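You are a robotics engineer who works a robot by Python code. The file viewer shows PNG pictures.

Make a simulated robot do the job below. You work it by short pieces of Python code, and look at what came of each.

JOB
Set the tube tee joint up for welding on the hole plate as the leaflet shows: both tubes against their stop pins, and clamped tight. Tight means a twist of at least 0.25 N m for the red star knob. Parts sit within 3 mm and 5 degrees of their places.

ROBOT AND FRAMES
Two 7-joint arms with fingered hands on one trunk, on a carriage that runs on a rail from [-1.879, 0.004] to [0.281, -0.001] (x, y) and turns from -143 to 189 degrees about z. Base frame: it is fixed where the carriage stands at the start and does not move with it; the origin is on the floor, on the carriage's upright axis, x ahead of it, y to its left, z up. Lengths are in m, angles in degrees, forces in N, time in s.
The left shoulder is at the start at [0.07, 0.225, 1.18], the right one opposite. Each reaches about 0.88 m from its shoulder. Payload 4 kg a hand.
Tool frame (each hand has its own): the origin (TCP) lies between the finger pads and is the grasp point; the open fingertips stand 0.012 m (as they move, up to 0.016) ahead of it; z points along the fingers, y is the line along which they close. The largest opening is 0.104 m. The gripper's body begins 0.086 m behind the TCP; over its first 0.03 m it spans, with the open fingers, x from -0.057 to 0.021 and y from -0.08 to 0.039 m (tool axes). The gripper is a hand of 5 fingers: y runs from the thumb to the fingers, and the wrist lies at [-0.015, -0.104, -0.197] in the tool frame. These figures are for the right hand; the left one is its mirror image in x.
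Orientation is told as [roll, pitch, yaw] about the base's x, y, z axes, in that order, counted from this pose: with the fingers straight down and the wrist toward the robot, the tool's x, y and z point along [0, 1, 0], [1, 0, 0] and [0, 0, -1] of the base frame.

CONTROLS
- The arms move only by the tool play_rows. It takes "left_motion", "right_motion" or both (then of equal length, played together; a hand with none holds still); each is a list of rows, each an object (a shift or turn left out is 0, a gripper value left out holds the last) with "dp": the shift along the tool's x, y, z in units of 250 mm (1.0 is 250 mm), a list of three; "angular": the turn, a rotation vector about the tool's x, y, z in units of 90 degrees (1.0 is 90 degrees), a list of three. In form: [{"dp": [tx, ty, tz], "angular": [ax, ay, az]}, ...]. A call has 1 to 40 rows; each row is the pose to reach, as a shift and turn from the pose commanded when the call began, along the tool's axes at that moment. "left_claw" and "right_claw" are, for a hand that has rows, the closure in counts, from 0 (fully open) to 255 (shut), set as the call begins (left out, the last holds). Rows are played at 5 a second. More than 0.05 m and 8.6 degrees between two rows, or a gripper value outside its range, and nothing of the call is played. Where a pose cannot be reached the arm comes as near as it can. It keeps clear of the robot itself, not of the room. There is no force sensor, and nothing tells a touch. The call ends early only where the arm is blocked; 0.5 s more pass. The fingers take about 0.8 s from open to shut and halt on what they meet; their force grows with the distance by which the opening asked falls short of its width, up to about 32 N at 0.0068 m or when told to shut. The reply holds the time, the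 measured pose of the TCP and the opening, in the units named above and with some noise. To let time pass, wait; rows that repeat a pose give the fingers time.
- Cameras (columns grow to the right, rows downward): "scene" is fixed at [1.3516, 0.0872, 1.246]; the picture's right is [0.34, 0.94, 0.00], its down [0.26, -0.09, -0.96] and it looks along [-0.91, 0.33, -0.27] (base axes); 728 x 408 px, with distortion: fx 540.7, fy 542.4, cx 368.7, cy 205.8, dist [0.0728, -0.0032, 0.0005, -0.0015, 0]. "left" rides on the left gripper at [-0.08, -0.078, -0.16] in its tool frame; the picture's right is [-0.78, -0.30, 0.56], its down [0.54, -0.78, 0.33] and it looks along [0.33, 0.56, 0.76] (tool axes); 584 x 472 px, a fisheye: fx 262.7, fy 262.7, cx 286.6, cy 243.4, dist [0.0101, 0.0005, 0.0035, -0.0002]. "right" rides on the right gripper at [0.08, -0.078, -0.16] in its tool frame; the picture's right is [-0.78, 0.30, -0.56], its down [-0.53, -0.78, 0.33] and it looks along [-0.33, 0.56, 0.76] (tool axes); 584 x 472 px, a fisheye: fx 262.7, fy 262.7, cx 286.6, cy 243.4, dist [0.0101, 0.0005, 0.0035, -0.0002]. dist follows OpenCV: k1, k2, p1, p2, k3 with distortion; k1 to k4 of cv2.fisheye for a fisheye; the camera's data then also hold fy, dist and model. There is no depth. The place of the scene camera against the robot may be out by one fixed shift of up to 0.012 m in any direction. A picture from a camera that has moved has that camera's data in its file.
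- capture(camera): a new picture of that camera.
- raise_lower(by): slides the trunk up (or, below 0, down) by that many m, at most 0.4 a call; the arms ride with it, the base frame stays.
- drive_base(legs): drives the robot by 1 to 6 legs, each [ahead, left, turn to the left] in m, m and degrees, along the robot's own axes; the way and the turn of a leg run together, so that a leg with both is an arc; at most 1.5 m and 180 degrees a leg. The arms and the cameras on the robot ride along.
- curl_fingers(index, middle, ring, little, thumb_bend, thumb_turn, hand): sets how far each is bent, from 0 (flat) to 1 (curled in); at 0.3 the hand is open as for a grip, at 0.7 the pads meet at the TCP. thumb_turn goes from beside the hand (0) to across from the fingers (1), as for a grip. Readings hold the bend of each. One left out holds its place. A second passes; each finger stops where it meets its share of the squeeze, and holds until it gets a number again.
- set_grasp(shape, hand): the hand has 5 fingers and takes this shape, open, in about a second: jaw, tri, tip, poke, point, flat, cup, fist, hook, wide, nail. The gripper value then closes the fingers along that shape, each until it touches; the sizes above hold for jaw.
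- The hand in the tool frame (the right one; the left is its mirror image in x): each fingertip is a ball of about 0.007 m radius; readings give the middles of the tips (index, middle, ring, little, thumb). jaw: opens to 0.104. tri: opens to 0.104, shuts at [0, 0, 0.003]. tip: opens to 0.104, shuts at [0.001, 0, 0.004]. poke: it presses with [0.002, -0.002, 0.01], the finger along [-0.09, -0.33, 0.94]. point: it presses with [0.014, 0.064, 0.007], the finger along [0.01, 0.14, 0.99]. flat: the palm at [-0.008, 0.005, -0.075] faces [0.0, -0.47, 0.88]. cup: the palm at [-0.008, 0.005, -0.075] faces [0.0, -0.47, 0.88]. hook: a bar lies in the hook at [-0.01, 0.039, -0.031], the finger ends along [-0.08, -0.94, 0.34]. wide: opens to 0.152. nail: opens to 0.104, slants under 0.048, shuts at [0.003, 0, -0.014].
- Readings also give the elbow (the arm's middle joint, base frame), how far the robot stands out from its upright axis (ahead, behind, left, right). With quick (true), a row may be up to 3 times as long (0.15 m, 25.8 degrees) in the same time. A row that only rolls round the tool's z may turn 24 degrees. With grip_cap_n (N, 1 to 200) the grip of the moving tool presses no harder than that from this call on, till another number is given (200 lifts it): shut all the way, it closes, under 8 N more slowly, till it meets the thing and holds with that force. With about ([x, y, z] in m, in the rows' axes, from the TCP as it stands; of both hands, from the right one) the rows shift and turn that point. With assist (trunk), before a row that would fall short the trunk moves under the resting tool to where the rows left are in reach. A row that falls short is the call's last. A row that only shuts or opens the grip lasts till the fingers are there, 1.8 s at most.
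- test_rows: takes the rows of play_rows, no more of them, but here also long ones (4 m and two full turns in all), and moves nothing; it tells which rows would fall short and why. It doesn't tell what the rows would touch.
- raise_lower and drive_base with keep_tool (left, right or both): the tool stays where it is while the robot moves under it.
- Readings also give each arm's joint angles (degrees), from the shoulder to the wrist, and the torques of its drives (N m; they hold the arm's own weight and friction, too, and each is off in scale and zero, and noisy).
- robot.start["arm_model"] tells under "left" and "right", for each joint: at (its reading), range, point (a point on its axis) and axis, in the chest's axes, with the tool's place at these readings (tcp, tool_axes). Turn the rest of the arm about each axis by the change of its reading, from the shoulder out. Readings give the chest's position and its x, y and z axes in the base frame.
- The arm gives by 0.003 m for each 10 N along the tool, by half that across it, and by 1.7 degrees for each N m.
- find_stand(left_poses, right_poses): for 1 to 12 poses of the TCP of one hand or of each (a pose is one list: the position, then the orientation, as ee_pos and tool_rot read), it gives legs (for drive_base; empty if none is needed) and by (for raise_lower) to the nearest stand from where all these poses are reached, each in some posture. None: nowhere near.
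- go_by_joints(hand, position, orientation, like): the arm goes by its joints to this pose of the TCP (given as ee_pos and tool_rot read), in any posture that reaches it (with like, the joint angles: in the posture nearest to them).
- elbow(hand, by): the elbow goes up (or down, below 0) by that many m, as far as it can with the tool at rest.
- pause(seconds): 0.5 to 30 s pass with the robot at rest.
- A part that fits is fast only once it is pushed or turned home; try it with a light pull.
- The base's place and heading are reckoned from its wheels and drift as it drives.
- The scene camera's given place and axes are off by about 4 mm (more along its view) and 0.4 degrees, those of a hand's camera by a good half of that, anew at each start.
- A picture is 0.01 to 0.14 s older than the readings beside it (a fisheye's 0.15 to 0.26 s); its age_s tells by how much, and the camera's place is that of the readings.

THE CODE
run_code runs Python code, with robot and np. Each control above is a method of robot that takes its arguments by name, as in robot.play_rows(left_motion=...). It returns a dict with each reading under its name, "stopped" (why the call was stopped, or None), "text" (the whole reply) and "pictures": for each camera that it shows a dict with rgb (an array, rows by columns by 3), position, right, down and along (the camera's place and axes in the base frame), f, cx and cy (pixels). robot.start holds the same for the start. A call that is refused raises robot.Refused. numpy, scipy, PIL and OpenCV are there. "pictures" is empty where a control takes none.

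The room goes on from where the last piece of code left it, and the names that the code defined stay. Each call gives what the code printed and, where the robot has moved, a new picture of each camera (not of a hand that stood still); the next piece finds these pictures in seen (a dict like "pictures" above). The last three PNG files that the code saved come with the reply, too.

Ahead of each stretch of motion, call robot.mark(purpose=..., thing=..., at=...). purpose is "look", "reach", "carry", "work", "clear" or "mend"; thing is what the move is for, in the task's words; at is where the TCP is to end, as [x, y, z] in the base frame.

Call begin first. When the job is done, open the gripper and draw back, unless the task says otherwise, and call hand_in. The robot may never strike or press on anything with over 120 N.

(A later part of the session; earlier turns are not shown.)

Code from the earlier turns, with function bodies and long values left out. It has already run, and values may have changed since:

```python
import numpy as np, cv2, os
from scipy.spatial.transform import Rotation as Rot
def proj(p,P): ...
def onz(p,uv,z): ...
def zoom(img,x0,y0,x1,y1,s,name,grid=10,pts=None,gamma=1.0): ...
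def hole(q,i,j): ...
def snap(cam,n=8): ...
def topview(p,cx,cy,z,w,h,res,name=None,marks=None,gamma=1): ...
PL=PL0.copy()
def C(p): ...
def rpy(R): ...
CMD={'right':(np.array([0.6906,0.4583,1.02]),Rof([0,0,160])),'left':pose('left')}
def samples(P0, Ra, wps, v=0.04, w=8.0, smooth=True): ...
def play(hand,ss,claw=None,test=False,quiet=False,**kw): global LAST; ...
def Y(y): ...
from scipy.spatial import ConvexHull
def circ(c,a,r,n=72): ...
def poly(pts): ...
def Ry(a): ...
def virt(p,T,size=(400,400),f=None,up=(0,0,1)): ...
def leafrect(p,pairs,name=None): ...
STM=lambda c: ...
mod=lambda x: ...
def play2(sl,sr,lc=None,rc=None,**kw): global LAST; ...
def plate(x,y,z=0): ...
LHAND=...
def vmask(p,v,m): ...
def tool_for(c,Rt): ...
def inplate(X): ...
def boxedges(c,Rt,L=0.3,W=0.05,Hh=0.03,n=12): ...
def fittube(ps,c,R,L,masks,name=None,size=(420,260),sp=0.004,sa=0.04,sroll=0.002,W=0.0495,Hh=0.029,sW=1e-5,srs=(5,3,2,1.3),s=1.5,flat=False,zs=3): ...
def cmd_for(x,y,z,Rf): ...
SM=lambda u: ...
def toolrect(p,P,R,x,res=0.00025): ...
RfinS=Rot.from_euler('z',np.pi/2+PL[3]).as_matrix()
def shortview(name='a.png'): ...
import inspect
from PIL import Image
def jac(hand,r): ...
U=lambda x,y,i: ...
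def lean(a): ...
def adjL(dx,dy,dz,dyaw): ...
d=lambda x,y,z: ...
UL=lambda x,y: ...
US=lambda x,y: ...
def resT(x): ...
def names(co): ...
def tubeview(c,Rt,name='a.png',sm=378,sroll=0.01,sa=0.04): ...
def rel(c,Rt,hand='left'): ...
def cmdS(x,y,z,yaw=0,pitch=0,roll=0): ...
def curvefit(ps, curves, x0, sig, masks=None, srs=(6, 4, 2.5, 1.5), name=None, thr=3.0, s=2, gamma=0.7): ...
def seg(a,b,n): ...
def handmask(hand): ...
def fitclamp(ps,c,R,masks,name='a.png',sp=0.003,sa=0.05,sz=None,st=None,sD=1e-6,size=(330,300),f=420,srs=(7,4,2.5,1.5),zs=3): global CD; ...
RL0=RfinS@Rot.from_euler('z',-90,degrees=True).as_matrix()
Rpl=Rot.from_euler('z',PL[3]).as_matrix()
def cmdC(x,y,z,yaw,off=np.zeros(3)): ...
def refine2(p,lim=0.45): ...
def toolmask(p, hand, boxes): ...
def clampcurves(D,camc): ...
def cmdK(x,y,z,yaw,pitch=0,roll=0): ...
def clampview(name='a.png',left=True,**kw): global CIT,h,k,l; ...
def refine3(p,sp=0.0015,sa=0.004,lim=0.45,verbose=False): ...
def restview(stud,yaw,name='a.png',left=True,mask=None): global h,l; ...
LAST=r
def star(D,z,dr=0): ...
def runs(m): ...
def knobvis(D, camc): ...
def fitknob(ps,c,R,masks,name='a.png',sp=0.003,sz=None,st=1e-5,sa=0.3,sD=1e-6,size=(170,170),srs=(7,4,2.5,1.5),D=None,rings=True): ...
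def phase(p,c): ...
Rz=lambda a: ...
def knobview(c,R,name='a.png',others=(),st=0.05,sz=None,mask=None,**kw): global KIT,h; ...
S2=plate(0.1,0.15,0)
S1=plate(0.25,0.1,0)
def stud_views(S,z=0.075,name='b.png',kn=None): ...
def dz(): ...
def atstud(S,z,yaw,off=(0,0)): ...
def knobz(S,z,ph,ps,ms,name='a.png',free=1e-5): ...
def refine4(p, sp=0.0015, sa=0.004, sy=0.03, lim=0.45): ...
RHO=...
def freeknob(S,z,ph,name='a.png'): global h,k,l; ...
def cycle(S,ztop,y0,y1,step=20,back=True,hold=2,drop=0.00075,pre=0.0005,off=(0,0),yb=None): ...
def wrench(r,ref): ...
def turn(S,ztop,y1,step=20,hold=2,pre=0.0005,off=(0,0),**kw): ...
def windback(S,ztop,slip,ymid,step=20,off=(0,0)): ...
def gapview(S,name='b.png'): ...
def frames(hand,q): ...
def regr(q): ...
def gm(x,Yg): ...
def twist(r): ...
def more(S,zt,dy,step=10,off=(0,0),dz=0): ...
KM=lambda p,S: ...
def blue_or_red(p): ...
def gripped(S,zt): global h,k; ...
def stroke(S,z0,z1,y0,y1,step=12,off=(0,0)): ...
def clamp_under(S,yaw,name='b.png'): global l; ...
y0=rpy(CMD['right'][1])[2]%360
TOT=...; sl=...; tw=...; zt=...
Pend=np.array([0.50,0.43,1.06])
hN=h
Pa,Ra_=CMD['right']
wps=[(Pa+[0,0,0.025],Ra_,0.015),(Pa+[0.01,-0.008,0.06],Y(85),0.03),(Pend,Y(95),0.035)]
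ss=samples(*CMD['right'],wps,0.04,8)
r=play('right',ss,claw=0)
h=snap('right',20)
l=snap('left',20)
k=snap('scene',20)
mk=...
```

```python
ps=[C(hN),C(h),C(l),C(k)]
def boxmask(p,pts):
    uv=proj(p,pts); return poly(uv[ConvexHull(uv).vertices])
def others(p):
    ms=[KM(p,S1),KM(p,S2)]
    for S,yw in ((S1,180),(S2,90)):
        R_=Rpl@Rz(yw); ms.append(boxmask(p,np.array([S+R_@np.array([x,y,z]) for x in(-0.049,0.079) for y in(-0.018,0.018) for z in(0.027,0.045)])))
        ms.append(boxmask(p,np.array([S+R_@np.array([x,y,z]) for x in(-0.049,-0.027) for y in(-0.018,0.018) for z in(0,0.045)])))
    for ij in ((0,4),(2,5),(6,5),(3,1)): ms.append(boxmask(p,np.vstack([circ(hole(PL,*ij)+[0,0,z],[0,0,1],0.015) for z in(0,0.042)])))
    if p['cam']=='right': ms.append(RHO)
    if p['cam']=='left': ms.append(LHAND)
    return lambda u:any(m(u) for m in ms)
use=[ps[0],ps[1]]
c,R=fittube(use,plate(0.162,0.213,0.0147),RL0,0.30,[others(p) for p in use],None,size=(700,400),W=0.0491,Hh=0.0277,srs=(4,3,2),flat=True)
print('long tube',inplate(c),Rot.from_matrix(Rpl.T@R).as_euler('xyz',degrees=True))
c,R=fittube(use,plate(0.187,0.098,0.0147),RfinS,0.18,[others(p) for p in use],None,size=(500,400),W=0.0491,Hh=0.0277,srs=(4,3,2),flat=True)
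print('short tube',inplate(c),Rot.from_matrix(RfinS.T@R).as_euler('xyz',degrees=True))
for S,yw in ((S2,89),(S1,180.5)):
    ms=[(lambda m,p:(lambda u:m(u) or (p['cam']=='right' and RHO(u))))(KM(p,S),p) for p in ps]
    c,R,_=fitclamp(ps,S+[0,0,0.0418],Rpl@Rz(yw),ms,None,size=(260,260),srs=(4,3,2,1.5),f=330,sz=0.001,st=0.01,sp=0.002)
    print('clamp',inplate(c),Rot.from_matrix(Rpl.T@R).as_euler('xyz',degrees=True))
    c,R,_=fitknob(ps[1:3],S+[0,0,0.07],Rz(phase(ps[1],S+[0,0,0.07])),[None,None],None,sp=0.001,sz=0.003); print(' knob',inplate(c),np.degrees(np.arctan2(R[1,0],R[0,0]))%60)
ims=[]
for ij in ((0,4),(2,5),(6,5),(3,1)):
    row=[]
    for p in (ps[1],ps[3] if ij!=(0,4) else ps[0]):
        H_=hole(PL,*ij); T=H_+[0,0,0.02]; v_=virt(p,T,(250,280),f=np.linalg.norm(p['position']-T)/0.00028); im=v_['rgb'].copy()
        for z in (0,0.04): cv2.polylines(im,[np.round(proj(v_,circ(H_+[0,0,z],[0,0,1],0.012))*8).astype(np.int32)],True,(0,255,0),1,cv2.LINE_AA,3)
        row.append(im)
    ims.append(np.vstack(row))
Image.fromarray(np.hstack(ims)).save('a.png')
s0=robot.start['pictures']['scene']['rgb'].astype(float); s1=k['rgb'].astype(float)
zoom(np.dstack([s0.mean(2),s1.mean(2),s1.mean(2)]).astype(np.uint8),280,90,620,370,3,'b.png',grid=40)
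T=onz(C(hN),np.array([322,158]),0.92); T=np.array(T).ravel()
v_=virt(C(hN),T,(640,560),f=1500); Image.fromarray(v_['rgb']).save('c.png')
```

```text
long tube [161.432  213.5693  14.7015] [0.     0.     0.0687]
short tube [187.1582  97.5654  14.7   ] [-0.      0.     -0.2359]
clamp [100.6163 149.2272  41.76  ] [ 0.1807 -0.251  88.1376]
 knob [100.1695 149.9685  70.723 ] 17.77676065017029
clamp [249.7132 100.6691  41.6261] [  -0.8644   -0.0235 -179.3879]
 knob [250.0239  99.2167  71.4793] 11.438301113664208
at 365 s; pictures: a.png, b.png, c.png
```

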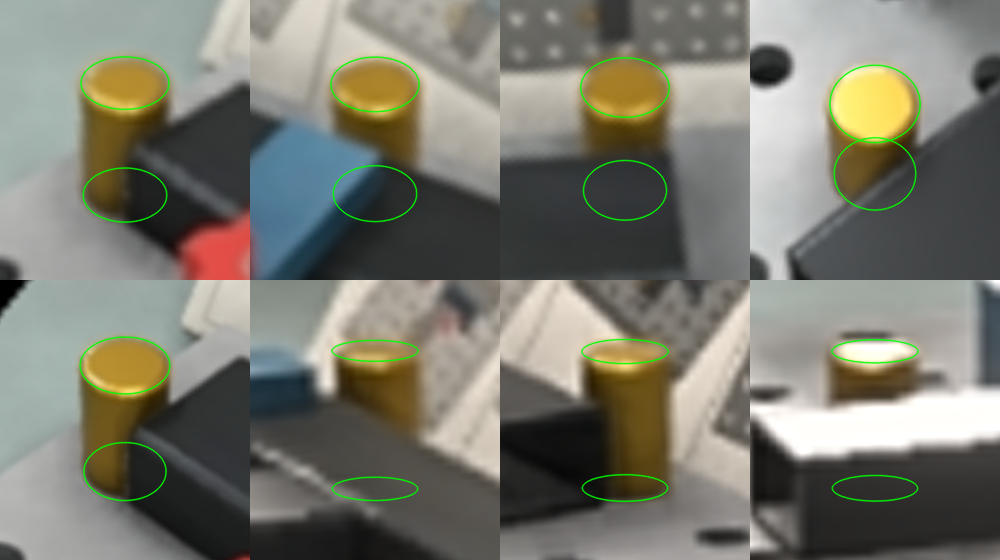

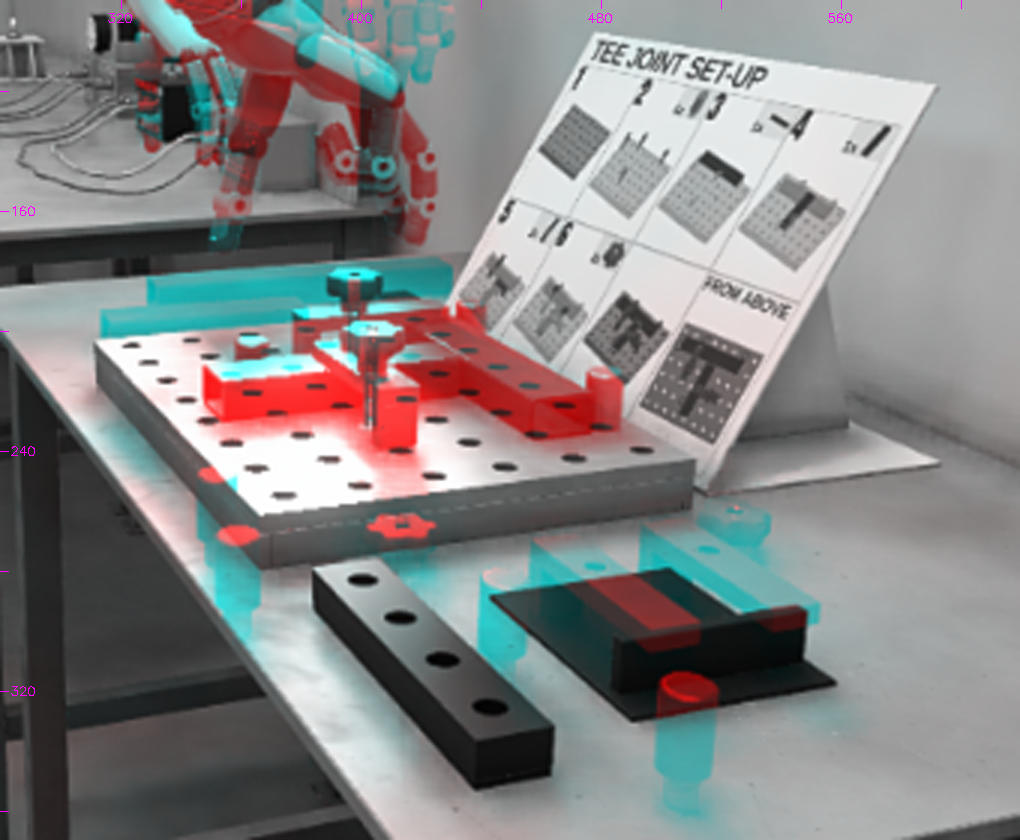

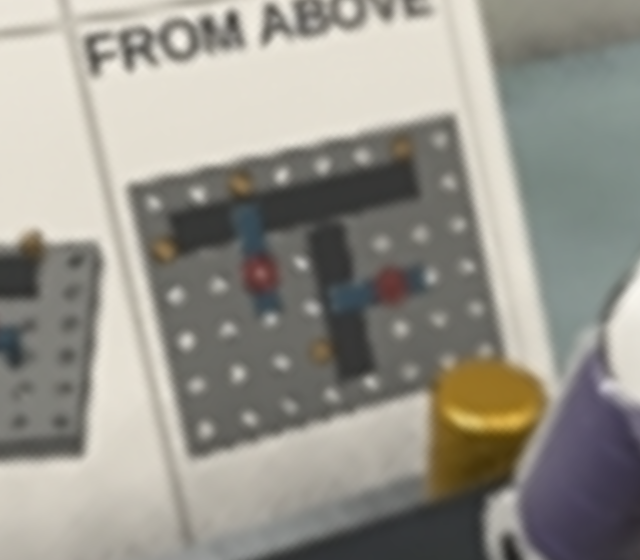

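```python
g=cv2.cvtColor(v_['rgb'],cv2.COLOR_RGB2GRAY).astype(np.float32)
seed={(0,0):(206,429),(0,1):(196,386),(0,2):(186,340),(0,3):(175,295),(0,5):(154,203),(1,5):(198,193),(3,5):(281,176),(4,5):(322,166),(5,5):(361,157),(7,5):(440,140),(7,4):(449,183),(7,3):(458,225),(7,2):(467,267),(7,1):(476,308),(1,0):(249,418),(2,0):(290,406),(3,0):(331,395),(1,1):(238,374),(2,1):(281,363),(1,2):(228,329),(1,3):(218,285),(5,1):(401,329),(6,1):(438,318),(5,3):(381,243),(6,3):(420,234)}
G_=[];U_=[]
for q,u in seed.items():
    u=np.array(u,float)
    for it in range(3):
        pt=cv2.getRectSubPix(g,(25,25),(float(u[0]),float(u[1]))); w=np.clip(pt-np.median(pt)-15,0,None); yy,xx=np.mgrid[-12:13,-12:13]; u+=[(w*xx).sum()/w.sum(),(w*yy).sum()/w.sum()]
    G_.append(np.array(q)*50.); U_.append(u)
Hh_,_=cv2.findHomography(np.array(G_),np.array(U_),0)
print(np.abs(cv2.perspectiveTransform(np.array([G_]),Hh_)[0]-np.array(U_)).mean())
s_=2.5; X_,Y_=np.meshgrid(np.arange(-35,385,1/s_),np.arange(285,-35,-1/s_)); uv=cv2.perspectiveTransform(np.dstack([X_,Y_]),Hh_).astype(np.float32)
im=cv2.remap(v_['rgb'],uv[...,0],uv[...,1],cv2.INTER_CUBIC); gg=im.mean(2); im=(255*(im/255.)**0.7).astype(np.uint8)
P_=lambda x,y:(int((x+35)*s_),int((285-y)*s_))
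for x0,y0,x1,y1 in ((11.4,188.5,311.4,238.5),(162.2,7.6,212.2,187.6),(86.5,104,114.5,224),(175,86.6,295,114.6)): cv2.rectangle(im,P_(x0,y0),P_(x1,y1),(0,255,0),1)
Image.fromarray(im).save('a.png')
col=gg[:,P_(178,0)[0]:P_(196,0)[0]].mean(1); ys=Y_[:,0]
print([(round(y),round(col[np.argmin(abs(ys-y))])) for y in list(range(0,22,2))+list(range(178,204,2))+list(range(228,246,2))])
col=gg[:,P_(268,0)[0]:P_(282,0)[0]].mean(1); print([(round(y),round(col[np.argmin(abs(ys-y))])) for y in range(178,204,2)])
```

```text
0.39230480959166814
[(0, 114), (2, 116), (4, 114), (6, 108), (8, 98), (10, 86), (12, 74), (14, 64), (16, 56), (18, 52), (20, 51), (178, 55), (180, 56), (182, 59), (184, 61), (186, 64), (188, 64), (190, 64), (192, 61), (194, 58), (196, 56), (198, 55), (200, 54), (202, 54), (228, 53), (230, 55), (232, 59), (234, 65), (236, 73), (238, 82), (240, 92), (242, 102), (244, 110)]
[(178, 106), (180, 105), (182, 104), (184, 101), (186, 97), (188, 91), (190, 83), (192, 75), (194, 67), (196, 61), (198, 56), (200, 54), (202, 53)]
at 365 s; pictures: a.png
```

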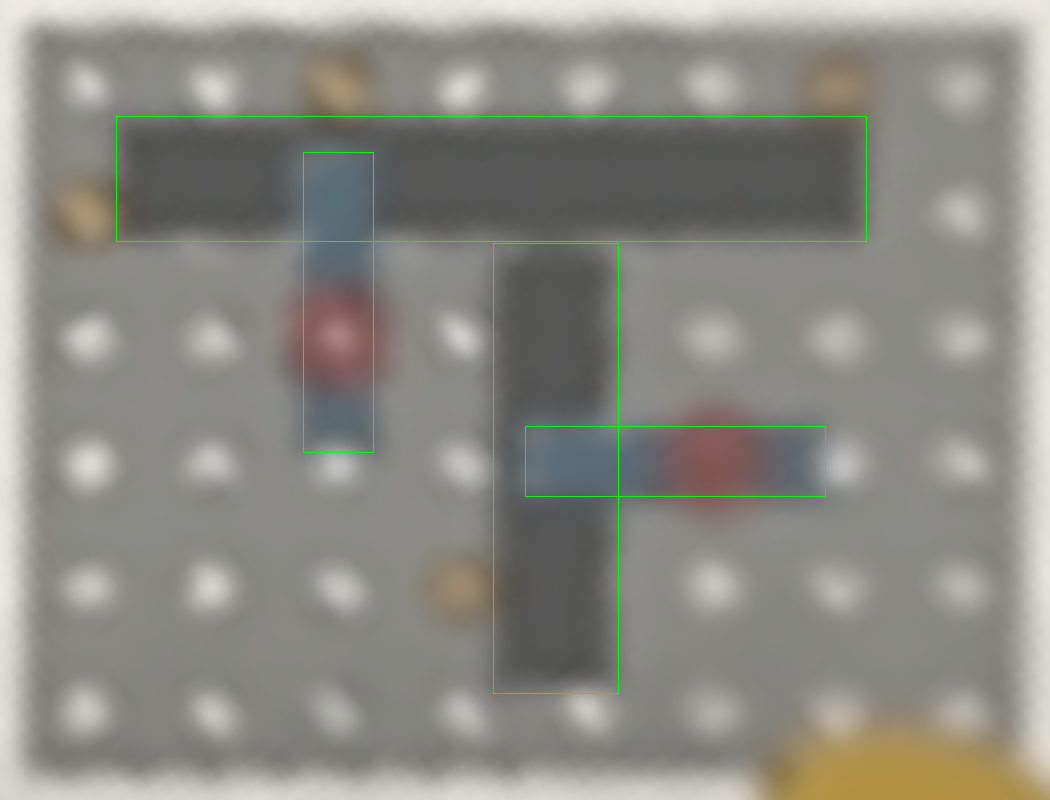

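Request:
hand_in()

```text
Handed in.
```

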